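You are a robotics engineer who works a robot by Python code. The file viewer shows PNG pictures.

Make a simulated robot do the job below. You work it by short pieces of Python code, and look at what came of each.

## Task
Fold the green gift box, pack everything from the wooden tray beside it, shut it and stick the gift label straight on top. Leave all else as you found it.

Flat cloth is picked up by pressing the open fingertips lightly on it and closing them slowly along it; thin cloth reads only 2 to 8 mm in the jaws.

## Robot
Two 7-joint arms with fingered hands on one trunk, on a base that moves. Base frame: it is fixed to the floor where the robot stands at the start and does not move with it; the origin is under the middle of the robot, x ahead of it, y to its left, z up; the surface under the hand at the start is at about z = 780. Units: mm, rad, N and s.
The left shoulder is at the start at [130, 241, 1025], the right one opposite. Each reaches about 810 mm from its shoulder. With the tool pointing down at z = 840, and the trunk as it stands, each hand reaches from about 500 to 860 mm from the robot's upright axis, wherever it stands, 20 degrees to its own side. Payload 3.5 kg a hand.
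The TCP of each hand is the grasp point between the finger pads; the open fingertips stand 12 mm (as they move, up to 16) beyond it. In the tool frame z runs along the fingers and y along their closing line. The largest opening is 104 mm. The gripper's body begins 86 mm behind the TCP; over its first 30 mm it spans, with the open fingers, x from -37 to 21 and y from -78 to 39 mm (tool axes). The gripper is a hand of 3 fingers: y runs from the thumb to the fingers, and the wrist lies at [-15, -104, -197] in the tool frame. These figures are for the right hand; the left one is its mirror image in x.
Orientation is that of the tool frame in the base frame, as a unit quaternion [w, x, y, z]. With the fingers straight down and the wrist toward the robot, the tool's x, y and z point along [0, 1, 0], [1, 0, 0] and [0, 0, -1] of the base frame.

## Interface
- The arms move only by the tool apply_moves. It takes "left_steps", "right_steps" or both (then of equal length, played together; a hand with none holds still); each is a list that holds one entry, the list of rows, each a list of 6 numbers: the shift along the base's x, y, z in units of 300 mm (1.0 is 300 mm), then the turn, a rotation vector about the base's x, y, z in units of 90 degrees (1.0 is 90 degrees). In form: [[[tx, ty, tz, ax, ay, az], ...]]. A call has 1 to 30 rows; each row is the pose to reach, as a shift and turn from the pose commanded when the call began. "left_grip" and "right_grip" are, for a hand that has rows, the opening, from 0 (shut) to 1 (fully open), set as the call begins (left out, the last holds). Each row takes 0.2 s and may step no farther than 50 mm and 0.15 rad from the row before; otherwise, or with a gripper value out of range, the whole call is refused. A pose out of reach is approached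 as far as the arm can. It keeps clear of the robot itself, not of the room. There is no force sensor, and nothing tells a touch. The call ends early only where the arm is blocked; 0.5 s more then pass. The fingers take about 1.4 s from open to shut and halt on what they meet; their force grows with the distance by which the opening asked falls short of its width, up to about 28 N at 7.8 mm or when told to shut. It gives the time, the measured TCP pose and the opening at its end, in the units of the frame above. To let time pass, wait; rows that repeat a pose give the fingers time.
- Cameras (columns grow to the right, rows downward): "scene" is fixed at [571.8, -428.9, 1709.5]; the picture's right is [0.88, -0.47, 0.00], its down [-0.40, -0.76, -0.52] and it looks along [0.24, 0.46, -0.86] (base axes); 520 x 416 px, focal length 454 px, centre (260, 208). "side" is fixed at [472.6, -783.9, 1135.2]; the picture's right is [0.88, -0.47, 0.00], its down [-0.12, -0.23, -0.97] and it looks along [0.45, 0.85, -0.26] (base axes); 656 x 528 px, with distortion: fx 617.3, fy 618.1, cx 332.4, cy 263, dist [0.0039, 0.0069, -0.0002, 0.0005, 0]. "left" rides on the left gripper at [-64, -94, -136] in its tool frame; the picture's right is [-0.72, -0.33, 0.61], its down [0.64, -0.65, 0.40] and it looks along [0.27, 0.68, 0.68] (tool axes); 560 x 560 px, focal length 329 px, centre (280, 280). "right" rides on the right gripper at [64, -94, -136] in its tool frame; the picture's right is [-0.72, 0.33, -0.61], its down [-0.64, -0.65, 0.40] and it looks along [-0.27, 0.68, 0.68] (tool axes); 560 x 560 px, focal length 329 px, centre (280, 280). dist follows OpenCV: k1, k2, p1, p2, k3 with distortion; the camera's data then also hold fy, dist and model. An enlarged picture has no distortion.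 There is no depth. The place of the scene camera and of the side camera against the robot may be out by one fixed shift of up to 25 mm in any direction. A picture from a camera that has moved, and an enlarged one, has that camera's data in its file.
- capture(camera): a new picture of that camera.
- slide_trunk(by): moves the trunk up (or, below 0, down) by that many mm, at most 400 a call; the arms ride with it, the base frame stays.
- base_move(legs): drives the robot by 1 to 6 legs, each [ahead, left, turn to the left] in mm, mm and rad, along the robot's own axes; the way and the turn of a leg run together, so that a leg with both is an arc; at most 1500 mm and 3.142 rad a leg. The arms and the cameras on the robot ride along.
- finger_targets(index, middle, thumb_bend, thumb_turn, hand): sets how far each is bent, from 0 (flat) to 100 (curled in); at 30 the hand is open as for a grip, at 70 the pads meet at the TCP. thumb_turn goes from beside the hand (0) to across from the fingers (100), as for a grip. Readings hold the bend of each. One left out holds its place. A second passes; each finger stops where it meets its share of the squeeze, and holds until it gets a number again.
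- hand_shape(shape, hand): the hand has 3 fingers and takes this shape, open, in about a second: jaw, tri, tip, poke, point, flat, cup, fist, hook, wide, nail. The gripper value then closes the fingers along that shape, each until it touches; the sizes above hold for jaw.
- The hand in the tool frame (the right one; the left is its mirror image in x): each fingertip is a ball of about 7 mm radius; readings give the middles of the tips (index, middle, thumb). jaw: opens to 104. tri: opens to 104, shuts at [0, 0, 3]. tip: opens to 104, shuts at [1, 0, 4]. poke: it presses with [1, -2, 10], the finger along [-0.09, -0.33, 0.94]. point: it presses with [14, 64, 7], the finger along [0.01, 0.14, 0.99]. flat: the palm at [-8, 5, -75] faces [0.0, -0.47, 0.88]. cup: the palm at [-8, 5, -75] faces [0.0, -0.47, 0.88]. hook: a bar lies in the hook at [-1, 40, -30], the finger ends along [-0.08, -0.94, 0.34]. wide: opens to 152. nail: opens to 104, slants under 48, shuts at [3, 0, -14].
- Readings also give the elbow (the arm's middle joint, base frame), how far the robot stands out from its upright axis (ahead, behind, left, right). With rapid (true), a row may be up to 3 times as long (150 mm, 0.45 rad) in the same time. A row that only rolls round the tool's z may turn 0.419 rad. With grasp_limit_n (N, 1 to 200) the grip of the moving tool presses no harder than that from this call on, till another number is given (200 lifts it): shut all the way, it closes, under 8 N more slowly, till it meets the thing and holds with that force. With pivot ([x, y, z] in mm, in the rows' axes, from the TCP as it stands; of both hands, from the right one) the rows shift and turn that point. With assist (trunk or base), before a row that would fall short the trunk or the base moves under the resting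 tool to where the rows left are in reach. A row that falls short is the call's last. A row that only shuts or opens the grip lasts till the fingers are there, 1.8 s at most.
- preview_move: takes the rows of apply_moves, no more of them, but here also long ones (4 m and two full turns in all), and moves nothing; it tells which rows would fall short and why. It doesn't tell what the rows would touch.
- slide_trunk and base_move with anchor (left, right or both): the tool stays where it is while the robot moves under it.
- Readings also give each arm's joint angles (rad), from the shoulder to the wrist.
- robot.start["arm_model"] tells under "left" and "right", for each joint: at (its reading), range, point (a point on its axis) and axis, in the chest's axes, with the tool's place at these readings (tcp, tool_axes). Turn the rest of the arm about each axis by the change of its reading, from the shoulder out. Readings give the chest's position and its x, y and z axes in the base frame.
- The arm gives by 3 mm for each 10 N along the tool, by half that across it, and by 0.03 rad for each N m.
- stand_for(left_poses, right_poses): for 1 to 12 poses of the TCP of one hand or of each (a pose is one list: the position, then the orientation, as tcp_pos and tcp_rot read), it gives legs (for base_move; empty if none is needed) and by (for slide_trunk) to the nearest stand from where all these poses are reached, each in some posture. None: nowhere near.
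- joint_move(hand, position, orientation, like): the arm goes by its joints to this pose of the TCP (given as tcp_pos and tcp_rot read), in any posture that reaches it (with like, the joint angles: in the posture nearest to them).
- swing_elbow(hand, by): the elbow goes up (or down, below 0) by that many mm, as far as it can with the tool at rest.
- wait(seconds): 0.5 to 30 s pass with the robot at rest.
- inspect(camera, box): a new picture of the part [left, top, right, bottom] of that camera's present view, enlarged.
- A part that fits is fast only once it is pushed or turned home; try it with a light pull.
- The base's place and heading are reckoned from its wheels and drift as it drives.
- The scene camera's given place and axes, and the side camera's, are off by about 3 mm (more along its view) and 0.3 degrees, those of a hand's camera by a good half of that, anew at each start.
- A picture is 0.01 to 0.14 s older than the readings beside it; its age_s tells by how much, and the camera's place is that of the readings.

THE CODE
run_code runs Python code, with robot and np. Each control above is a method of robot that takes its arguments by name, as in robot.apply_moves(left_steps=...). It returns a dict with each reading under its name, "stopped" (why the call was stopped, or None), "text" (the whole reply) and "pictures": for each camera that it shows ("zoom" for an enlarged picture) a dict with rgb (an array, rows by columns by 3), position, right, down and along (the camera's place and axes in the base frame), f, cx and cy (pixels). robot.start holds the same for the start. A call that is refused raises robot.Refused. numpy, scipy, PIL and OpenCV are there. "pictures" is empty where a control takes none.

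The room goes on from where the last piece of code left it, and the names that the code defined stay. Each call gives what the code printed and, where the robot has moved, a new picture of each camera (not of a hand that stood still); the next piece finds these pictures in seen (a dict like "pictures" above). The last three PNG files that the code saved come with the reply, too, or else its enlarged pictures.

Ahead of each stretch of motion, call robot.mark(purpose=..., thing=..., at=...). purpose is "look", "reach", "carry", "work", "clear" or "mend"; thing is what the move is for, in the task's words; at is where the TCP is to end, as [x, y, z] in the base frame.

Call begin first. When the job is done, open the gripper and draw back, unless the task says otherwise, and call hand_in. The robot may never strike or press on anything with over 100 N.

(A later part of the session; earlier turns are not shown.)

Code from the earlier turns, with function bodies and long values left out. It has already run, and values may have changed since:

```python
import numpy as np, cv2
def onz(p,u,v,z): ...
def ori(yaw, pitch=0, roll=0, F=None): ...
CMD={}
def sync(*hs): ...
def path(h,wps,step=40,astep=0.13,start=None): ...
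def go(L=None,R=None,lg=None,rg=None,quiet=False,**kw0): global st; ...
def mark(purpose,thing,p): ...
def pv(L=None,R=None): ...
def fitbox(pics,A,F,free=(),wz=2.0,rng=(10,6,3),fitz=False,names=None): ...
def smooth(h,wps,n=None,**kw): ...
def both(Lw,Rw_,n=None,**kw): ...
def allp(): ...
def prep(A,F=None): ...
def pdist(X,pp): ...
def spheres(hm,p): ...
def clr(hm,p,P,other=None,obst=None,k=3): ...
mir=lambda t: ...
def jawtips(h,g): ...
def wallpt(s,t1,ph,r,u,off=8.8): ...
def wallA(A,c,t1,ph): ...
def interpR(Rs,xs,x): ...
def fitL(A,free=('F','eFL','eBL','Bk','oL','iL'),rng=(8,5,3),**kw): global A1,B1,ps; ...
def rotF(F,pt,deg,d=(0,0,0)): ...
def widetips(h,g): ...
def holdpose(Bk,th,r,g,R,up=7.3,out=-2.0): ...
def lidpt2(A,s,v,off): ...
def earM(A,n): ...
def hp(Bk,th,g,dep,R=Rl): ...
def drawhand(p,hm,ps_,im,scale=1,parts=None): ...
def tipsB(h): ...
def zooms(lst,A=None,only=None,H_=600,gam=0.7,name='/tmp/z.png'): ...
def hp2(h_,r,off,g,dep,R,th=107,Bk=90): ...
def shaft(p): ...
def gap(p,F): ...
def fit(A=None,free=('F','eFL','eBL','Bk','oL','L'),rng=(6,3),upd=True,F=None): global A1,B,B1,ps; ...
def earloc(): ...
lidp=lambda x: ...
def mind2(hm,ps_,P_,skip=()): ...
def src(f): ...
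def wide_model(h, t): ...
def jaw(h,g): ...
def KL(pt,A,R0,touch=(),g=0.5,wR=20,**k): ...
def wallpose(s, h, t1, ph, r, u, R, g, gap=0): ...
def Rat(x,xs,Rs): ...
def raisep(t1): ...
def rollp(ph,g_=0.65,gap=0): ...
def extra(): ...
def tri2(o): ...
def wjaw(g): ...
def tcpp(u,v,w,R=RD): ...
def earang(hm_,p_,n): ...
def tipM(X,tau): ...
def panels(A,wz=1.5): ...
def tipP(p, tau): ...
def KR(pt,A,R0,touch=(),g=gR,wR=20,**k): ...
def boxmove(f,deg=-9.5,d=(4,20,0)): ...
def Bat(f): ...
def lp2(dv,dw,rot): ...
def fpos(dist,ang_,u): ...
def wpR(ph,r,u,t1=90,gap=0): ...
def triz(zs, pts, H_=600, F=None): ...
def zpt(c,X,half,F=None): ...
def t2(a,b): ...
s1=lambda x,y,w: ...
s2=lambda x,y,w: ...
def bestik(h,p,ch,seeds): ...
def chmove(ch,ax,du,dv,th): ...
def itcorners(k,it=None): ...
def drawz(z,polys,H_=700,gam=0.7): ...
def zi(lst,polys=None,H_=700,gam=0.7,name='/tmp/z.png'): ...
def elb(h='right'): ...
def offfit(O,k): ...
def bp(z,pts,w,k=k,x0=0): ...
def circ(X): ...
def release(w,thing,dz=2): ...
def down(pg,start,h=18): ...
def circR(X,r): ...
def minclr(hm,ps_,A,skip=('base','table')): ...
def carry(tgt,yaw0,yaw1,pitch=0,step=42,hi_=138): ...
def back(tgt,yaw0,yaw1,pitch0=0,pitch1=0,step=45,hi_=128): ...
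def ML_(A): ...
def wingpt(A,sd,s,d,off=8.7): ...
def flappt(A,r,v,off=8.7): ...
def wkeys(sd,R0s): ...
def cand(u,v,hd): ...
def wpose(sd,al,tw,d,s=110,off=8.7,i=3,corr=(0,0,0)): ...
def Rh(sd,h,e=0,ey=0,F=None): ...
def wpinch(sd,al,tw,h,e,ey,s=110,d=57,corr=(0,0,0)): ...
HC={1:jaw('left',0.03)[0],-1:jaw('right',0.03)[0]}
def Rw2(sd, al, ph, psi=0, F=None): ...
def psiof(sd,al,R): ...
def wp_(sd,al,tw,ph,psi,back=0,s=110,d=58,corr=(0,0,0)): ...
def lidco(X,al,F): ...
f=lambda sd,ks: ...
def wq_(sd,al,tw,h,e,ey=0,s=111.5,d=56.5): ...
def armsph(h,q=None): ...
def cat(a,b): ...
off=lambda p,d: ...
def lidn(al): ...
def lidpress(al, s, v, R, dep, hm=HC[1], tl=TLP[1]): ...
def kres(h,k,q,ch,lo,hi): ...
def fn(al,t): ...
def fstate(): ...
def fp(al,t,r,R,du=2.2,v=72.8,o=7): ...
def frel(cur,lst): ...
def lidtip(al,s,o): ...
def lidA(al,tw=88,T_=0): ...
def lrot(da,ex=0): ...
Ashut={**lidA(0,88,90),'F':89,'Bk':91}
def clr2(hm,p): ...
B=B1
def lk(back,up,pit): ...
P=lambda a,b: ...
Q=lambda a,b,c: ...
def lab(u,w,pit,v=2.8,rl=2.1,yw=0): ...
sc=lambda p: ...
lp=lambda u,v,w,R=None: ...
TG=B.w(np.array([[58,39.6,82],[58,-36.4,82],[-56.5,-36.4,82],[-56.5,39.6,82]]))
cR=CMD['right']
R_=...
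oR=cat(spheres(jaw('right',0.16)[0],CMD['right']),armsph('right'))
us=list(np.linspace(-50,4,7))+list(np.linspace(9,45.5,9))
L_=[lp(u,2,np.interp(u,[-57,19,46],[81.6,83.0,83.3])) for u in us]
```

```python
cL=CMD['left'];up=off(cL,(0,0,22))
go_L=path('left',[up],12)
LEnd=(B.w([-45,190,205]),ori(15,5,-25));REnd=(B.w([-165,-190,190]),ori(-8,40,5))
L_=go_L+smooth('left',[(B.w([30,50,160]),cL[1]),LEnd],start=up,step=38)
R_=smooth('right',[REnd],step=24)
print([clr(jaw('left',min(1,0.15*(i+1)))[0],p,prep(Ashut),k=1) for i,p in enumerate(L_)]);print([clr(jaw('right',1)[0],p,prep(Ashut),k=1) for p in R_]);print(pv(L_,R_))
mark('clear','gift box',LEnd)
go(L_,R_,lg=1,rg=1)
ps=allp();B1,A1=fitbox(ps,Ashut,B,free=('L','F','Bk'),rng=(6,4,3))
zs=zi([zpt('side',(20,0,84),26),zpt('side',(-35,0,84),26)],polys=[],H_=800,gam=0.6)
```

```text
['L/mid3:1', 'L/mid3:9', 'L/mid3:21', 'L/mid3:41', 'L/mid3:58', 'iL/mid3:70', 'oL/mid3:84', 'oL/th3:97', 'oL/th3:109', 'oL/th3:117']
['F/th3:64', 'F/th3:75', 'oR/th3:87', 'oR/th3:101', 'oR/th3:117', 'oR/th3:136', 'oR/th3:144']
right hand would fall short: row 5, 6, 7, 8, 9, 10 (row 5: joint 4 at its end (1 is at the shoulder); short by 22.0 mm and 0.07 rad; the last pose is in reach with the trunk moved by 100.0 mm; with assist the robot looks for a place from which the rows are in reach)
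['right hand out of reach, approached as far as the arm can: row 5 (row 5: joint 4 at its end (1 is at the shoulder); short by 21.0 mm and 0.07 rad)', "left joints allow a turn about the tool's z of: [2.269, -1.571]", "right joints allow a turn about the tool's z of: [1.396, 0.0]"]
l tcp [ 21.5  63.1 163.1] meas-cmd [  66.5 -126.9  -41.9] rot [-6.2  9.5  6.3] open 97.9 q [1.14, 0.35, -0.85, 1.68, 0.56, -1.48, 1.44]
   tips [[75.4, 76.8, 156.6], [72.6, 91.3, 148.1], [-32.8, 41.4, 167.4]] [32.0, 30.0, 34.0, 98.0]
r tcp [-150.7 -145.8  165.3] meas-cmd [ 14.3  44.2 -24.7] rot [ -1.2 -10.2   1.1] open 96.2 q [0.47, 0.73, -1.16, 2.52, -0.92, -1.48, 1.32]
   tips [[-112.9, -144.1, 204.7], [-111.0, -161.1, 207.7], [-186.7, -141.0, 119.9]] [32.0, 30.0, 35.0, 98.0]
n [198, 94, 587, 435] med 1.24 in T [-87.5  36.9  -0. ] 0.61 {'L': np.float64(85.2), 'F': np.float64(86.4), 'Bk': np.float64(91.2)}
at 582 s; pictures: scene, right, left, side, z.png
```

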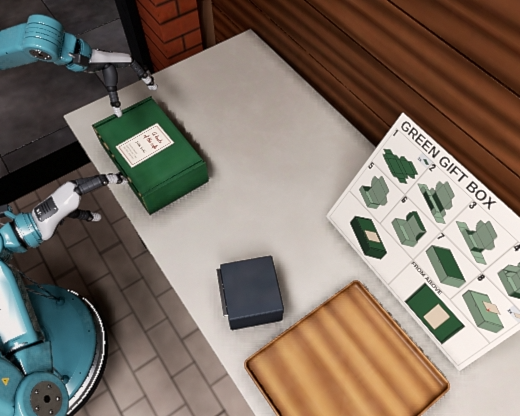

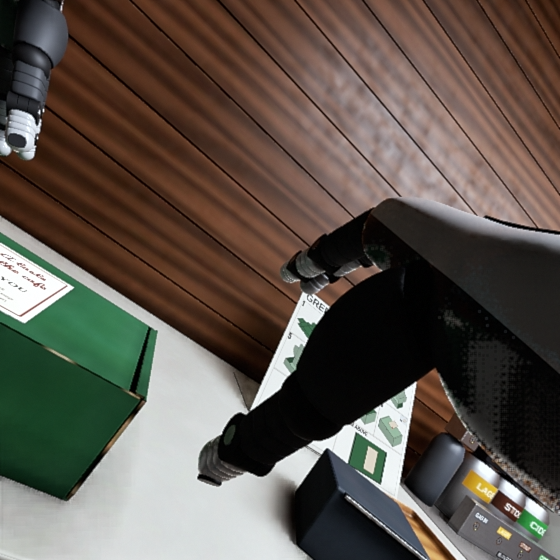

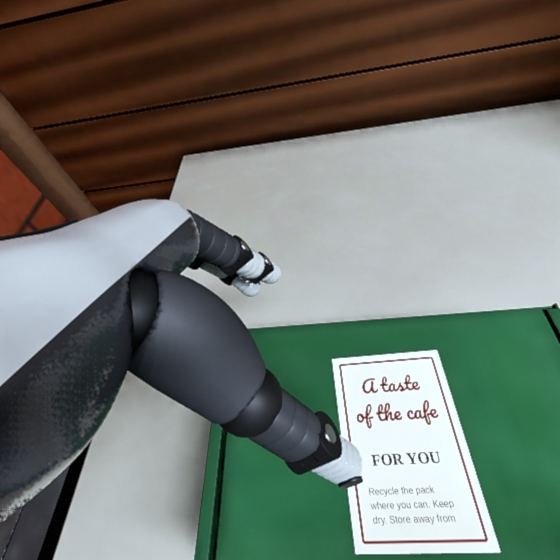

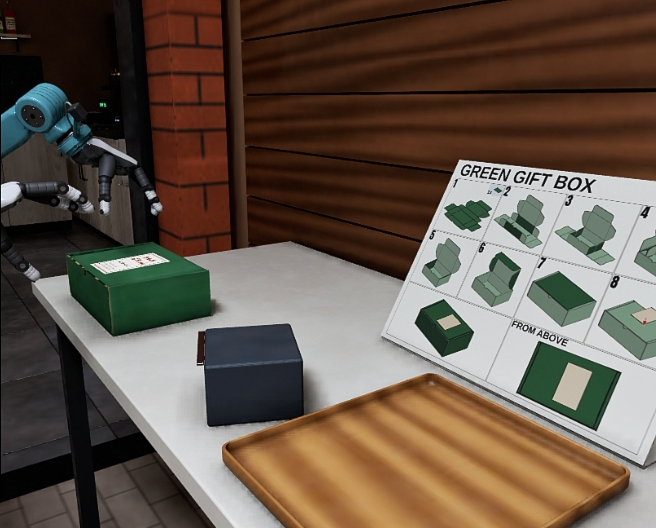

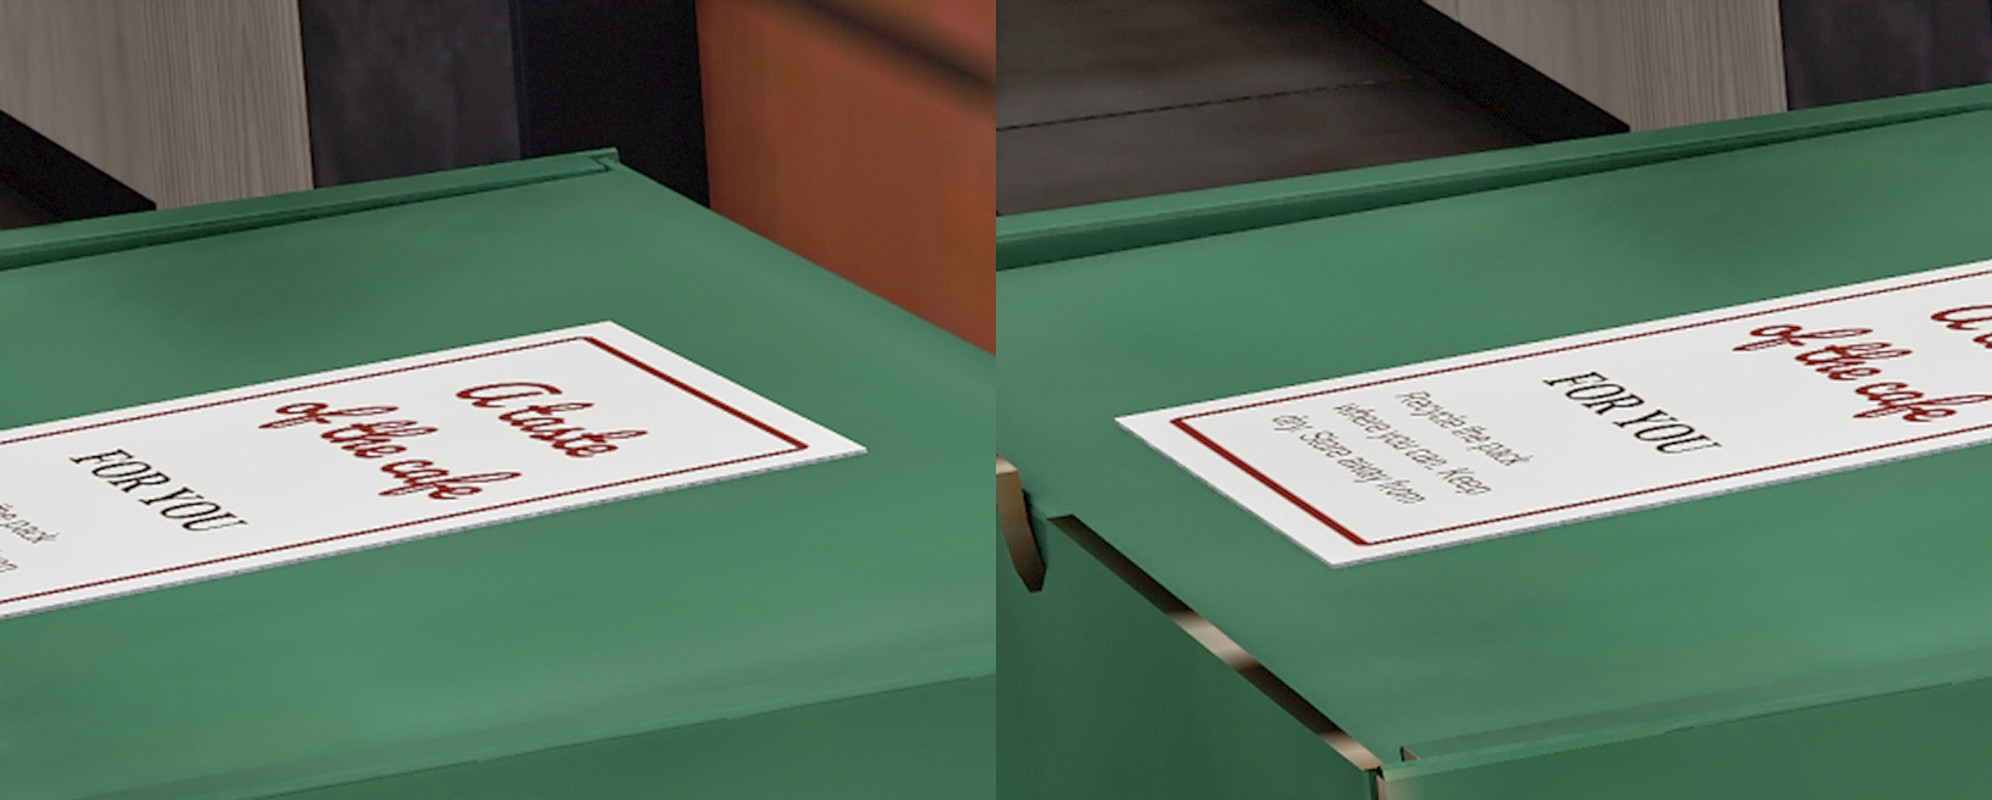

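```python
sync('left','right')
zs=zi([zpt('scene',(0,0,82),72),('left',(280,280,560,560))],polys=[],H_=1000,gam=0.7)
```

```text
at 585 s; pictures: none, as the robot has not moved
```

View /tmp/z.png

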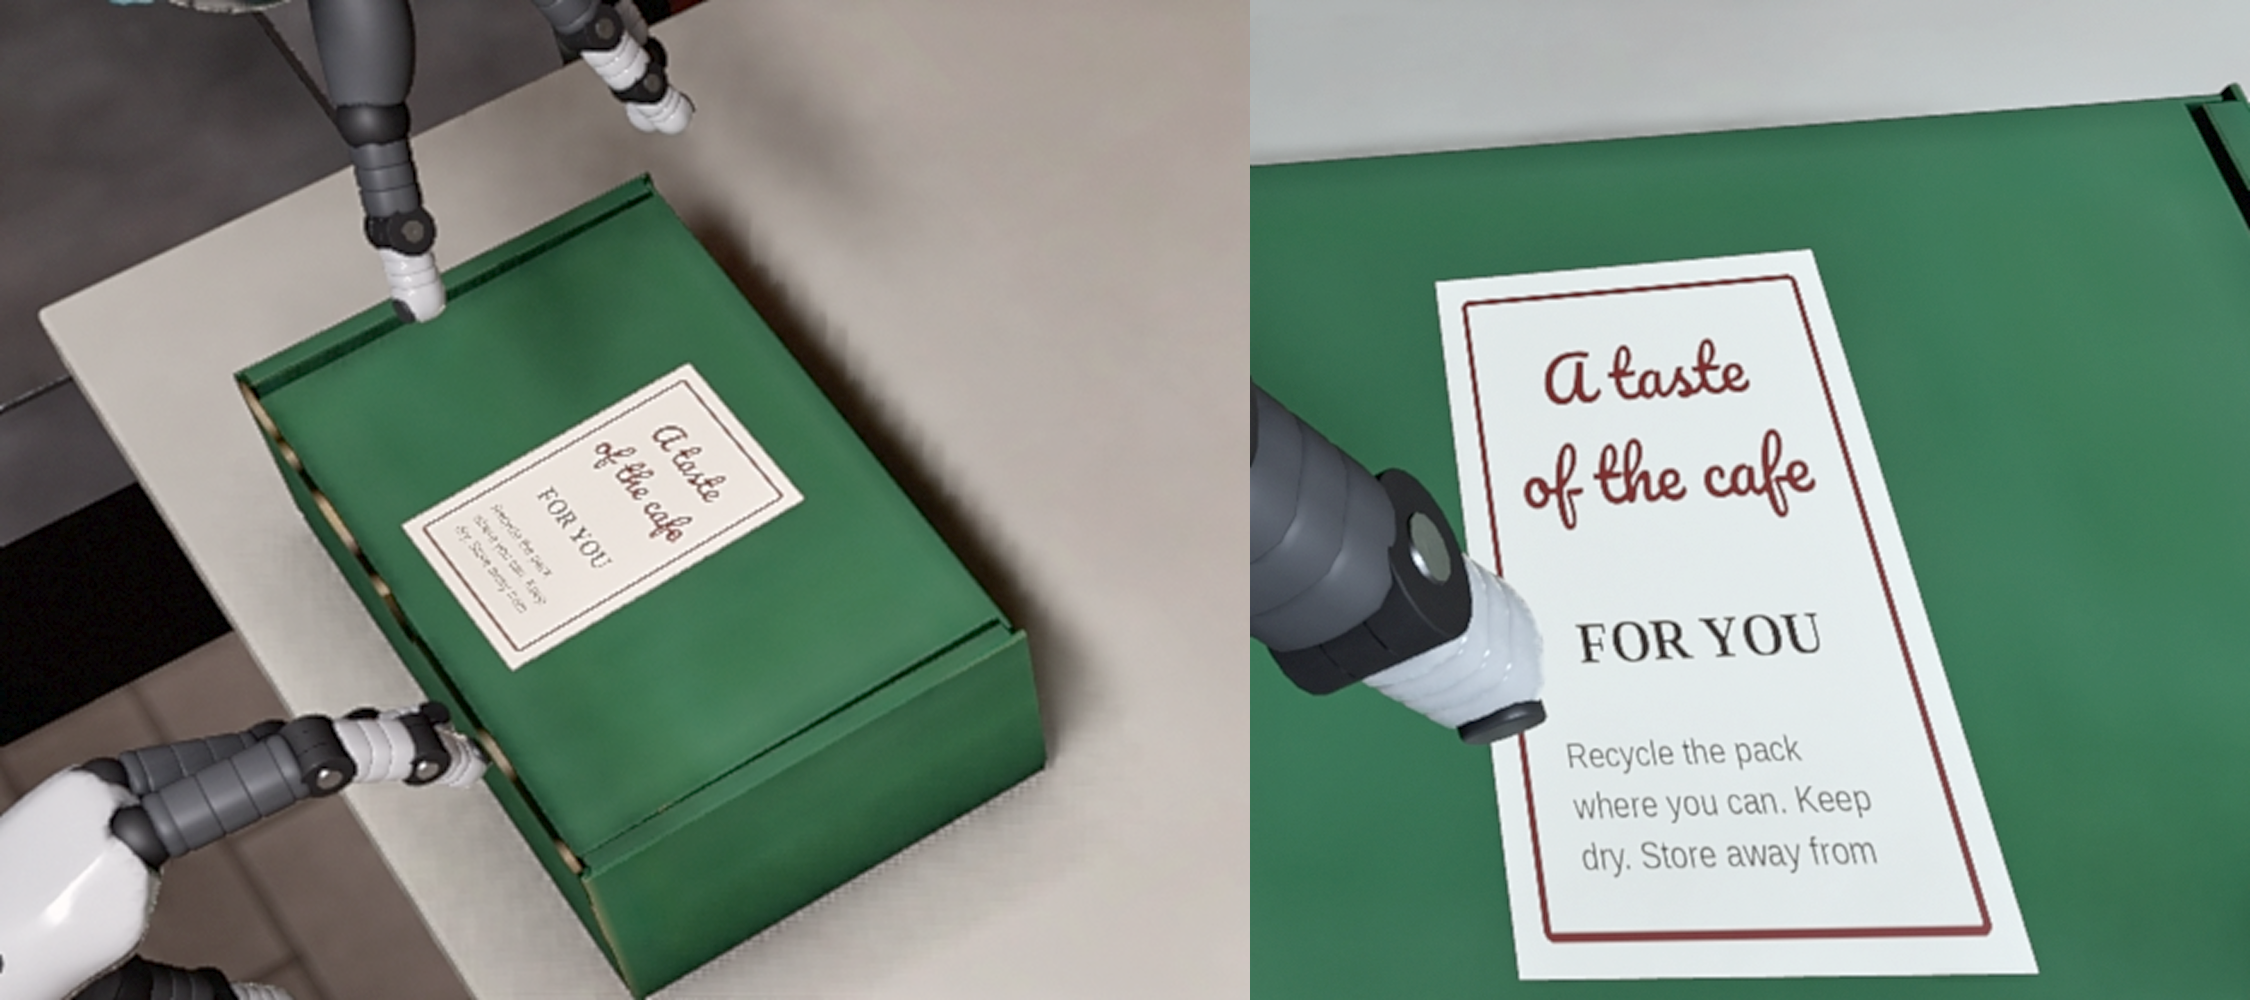

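```python
def bpz(z,pts,w,x0):
    s=z['rgb'].shape[0]/1000;return np.array([B.l(onz(z,(x-x0)*s,y*s,B.o[2]+w)) for x,y in pts])
ang2=lambda a,b:np.degrees(np.arctan2(b[1]-a[1],b[0]-a[0]))
lb=bpz(zs[0],[(401,526),(513,671),(804,498),(689,363)],79.5,0);bx=bpz(zs[0],[(233,375),(590,881),(1027,631),(649,173)],81.5,0)
print(np.round(lb,1),np.round(bx,1))
print('scene: label',(ang2(lb[0],lb[3])+ang2(lb[1],lb[2]))/2,ang2(lb[2],lb[3])-90,'box',(ang2(bx[0],bx[3])+ang2(bx[1],bx[2]))/2,ang2(bx[2],bx[3])-90,'offset',np.round(lb.mean(0)-bx.mean(0),1))
l2=bpz(zs[1],[(1518,979),(2039,973),(1811,249),(1435,282)],79.5,1250);e=bpz(zs[1],[(1255,165),(2200,96)],81,1250)
print('left: label',(ang2(l2[0],l2[3])+ang2(l2[1],l2[2]))/2,ang2(l2[2],l2[3])-90,'back edge',ang2(e[1],e[0])-90)
LEnd=(B.w([-20,200,215]),ori(15,0,-25));REnd=(B.w([-105,-270,205]),ori(-12,50,10))
L_,R_=both([LEnd],[REnd],step=38)
print([clr(jaw('right',1)[0],p,prep(Ashut),k=1) for p in R_]);ok=pv(L_,R_);print(ok)
if ok=='ok':
    mark('clear','gift box',LEnd);go(L_,R_)
```

```text
[[-67.4  38.   79.5]
 [-65.1 -39.2  79.5]
 [ 50.7 -32.9  79.5]
 [ 48.7  43.9  79.5]] [[ -85.   132.3   81.5]
 [ -84.2 -128.8   81.5]
 [  81.8 -127.6   81.5]
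 [  81.5  131.3   81.5]]
scene: label 3.0121531484010737 1.503947622092113 box 0.03514271056293586 0.06334172170811314 offset [-6.8  0.7 -2. ]
left: label 1.584278884797912 1.9920914187219694 back edge 0.1460178515210373
['oR/th3:101', 'oR/th3:105', 'oR/th3:115', 'oR/th3:129', 'label/th3:123', 'label/th3:116']
right hand would fall short: row 1, 2, 3, 4, 5, 6 (row 1: joint 4 at its end (1 is at the shoulder); short by 9.0 mm and 0.0 rad; the last pose is in reach with the trunk moved by 50.0 mm; with assist the robot looks for a place from which the rows are in reach)
at 587 s; pictures: scene, side
```

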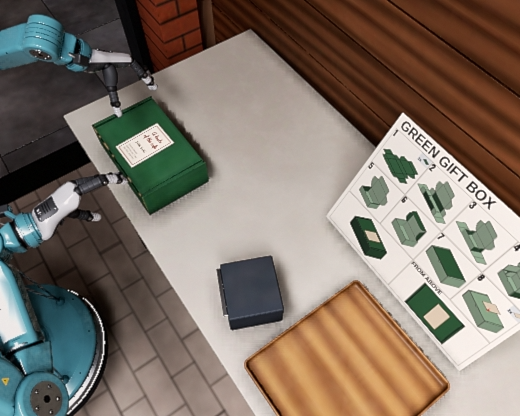

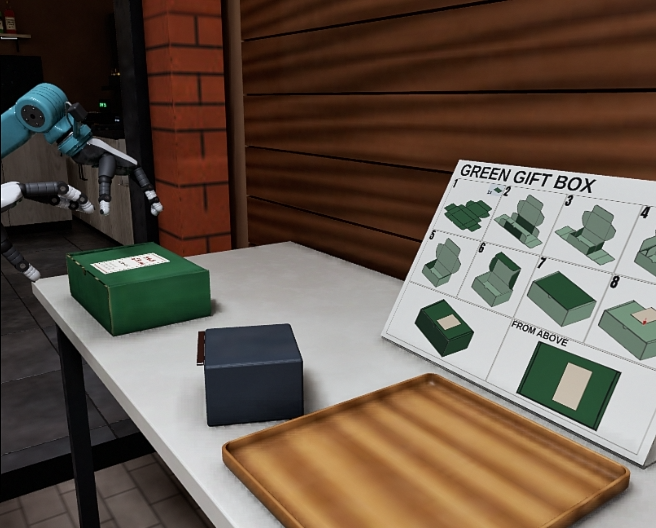

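```python
print(clr(jaw('right',1)[0],CMD['right'],prep(Ashut)))
L_=smooth('left',[LEnd],step=38);ok=pv(L_,None);print(ok)
if ok=='ok':
    mark('clear','gift box',LEnd);go(L_,None)
ps=allp();zs=zi([zpt('side',(0,0,45),85),zpt('scene',(0,0,60),72)],polys=[],H_=850,gam=0.7)
```

```text
oR/th3:102 F/th3:102 eFR/th3:103
ok
["left joints allow a turn about the tool's z of: [3.491, -2.269]"]
l tcp [-20.1 200.9 215.3] meas-cmd [-0.1  0.9  0.3] rot [ 0.1 -0.3 -0.1] open 97.9 q [1.07, 0.77, -0.65, 1.98, 0.82, -1.46, 1.21]
   tips [[35.4, 208.6, 214.6], [35.0, 223.9, 207.1], [-76.6, 185.5, 213.1]] [32.0, 30.0, 34.0, 98.0]
r tcp [-150.7 -145.4  165.2] meas-cmd [-0.   0.4 -0.1] rot [ 0.  -0.1  0.1] open 96.2 q [0.47, 0.73, -1.17, 2.51, -0.92, -1.48, 1.32]
   tips [[-111.3, -143.9, 207.8], [-111.1, -160.7, 207.7], [-188.0, -140.7, 117.9]] [31.0, 30.0, 35.0, 97.0]
at 596 s; pictures: scene, left, side
```

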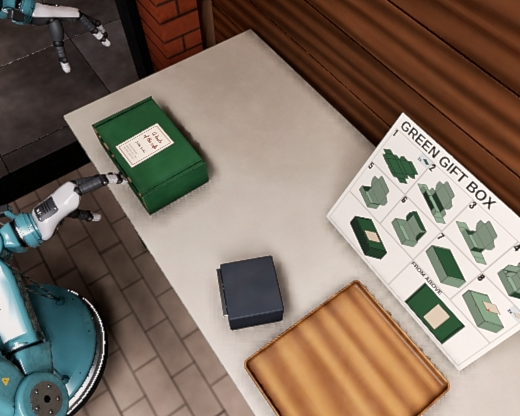

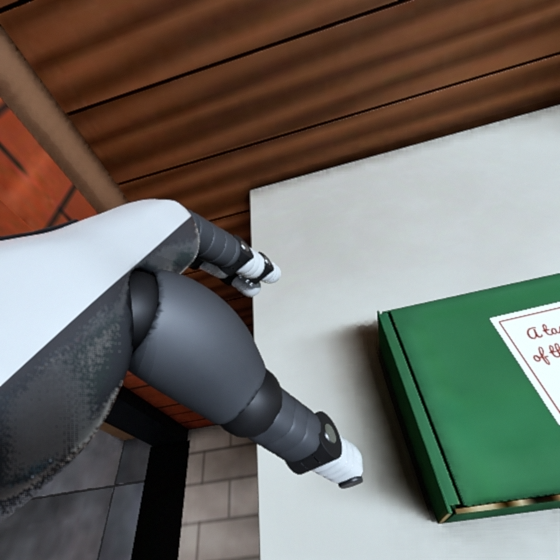

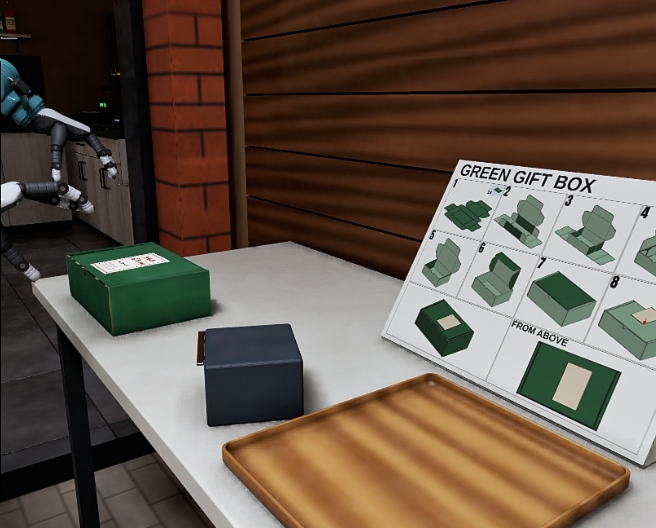

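View /tmp/z.png

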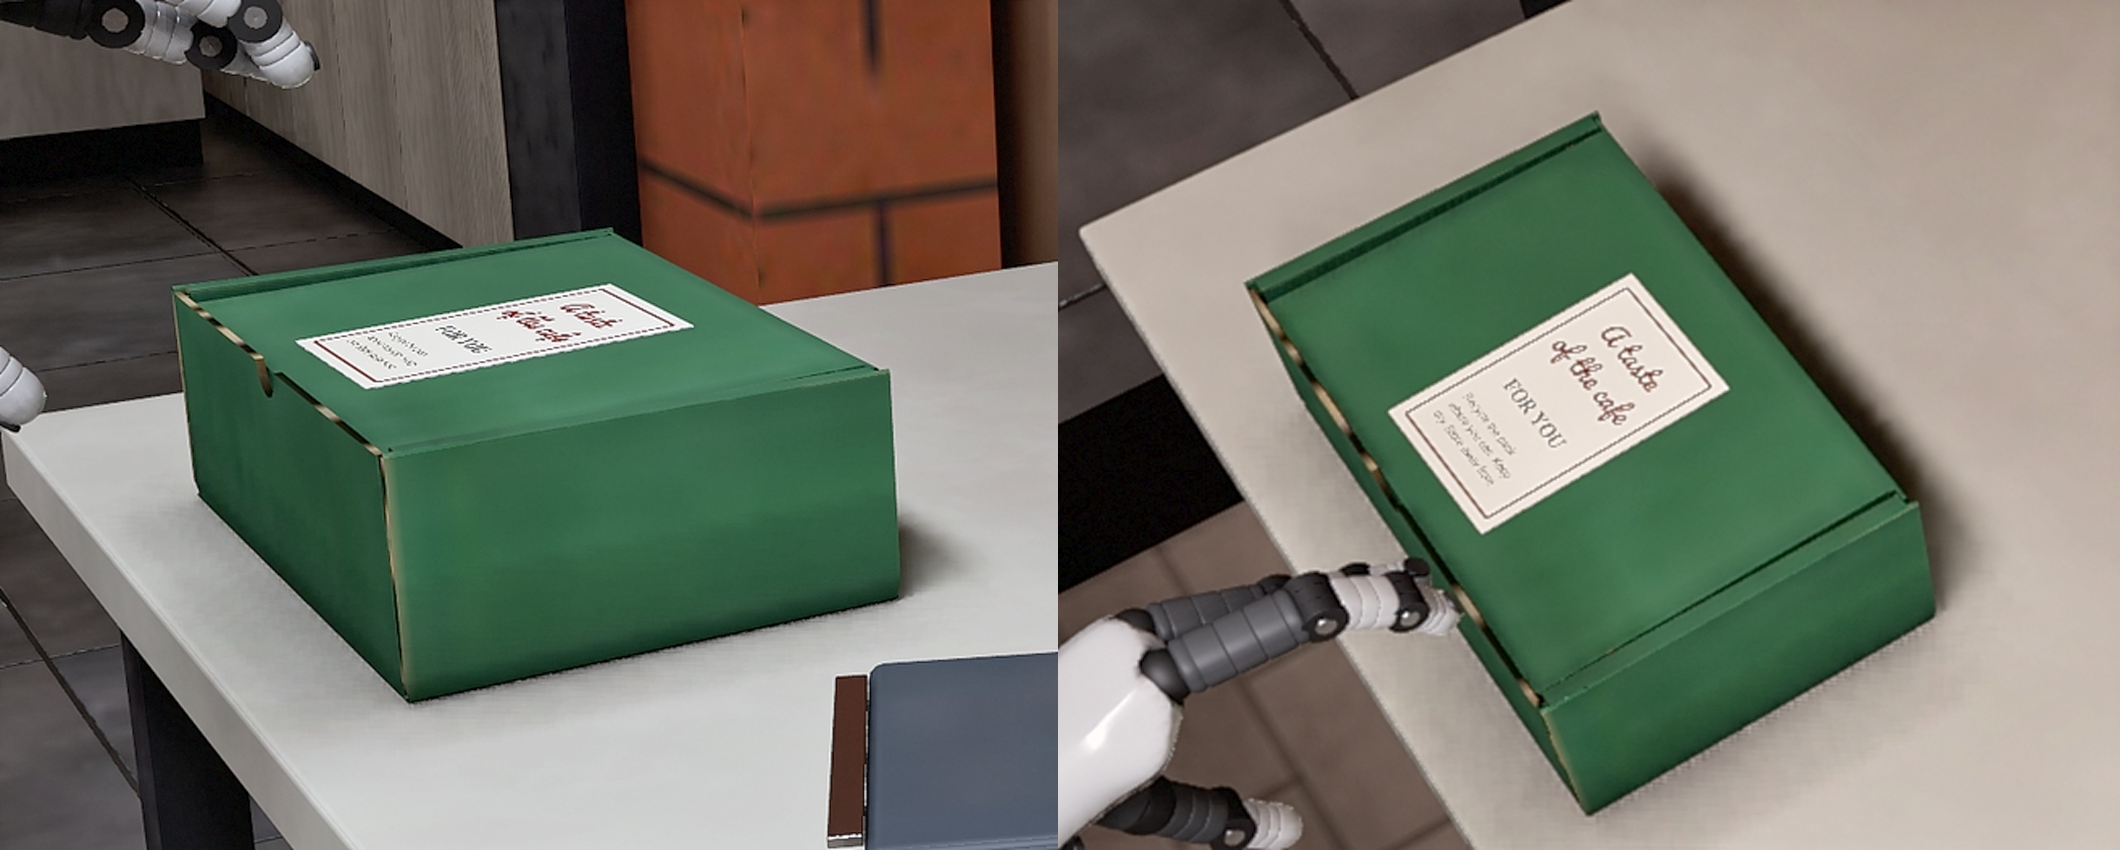

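Request:
hand_in()

```text
Handed in.
```

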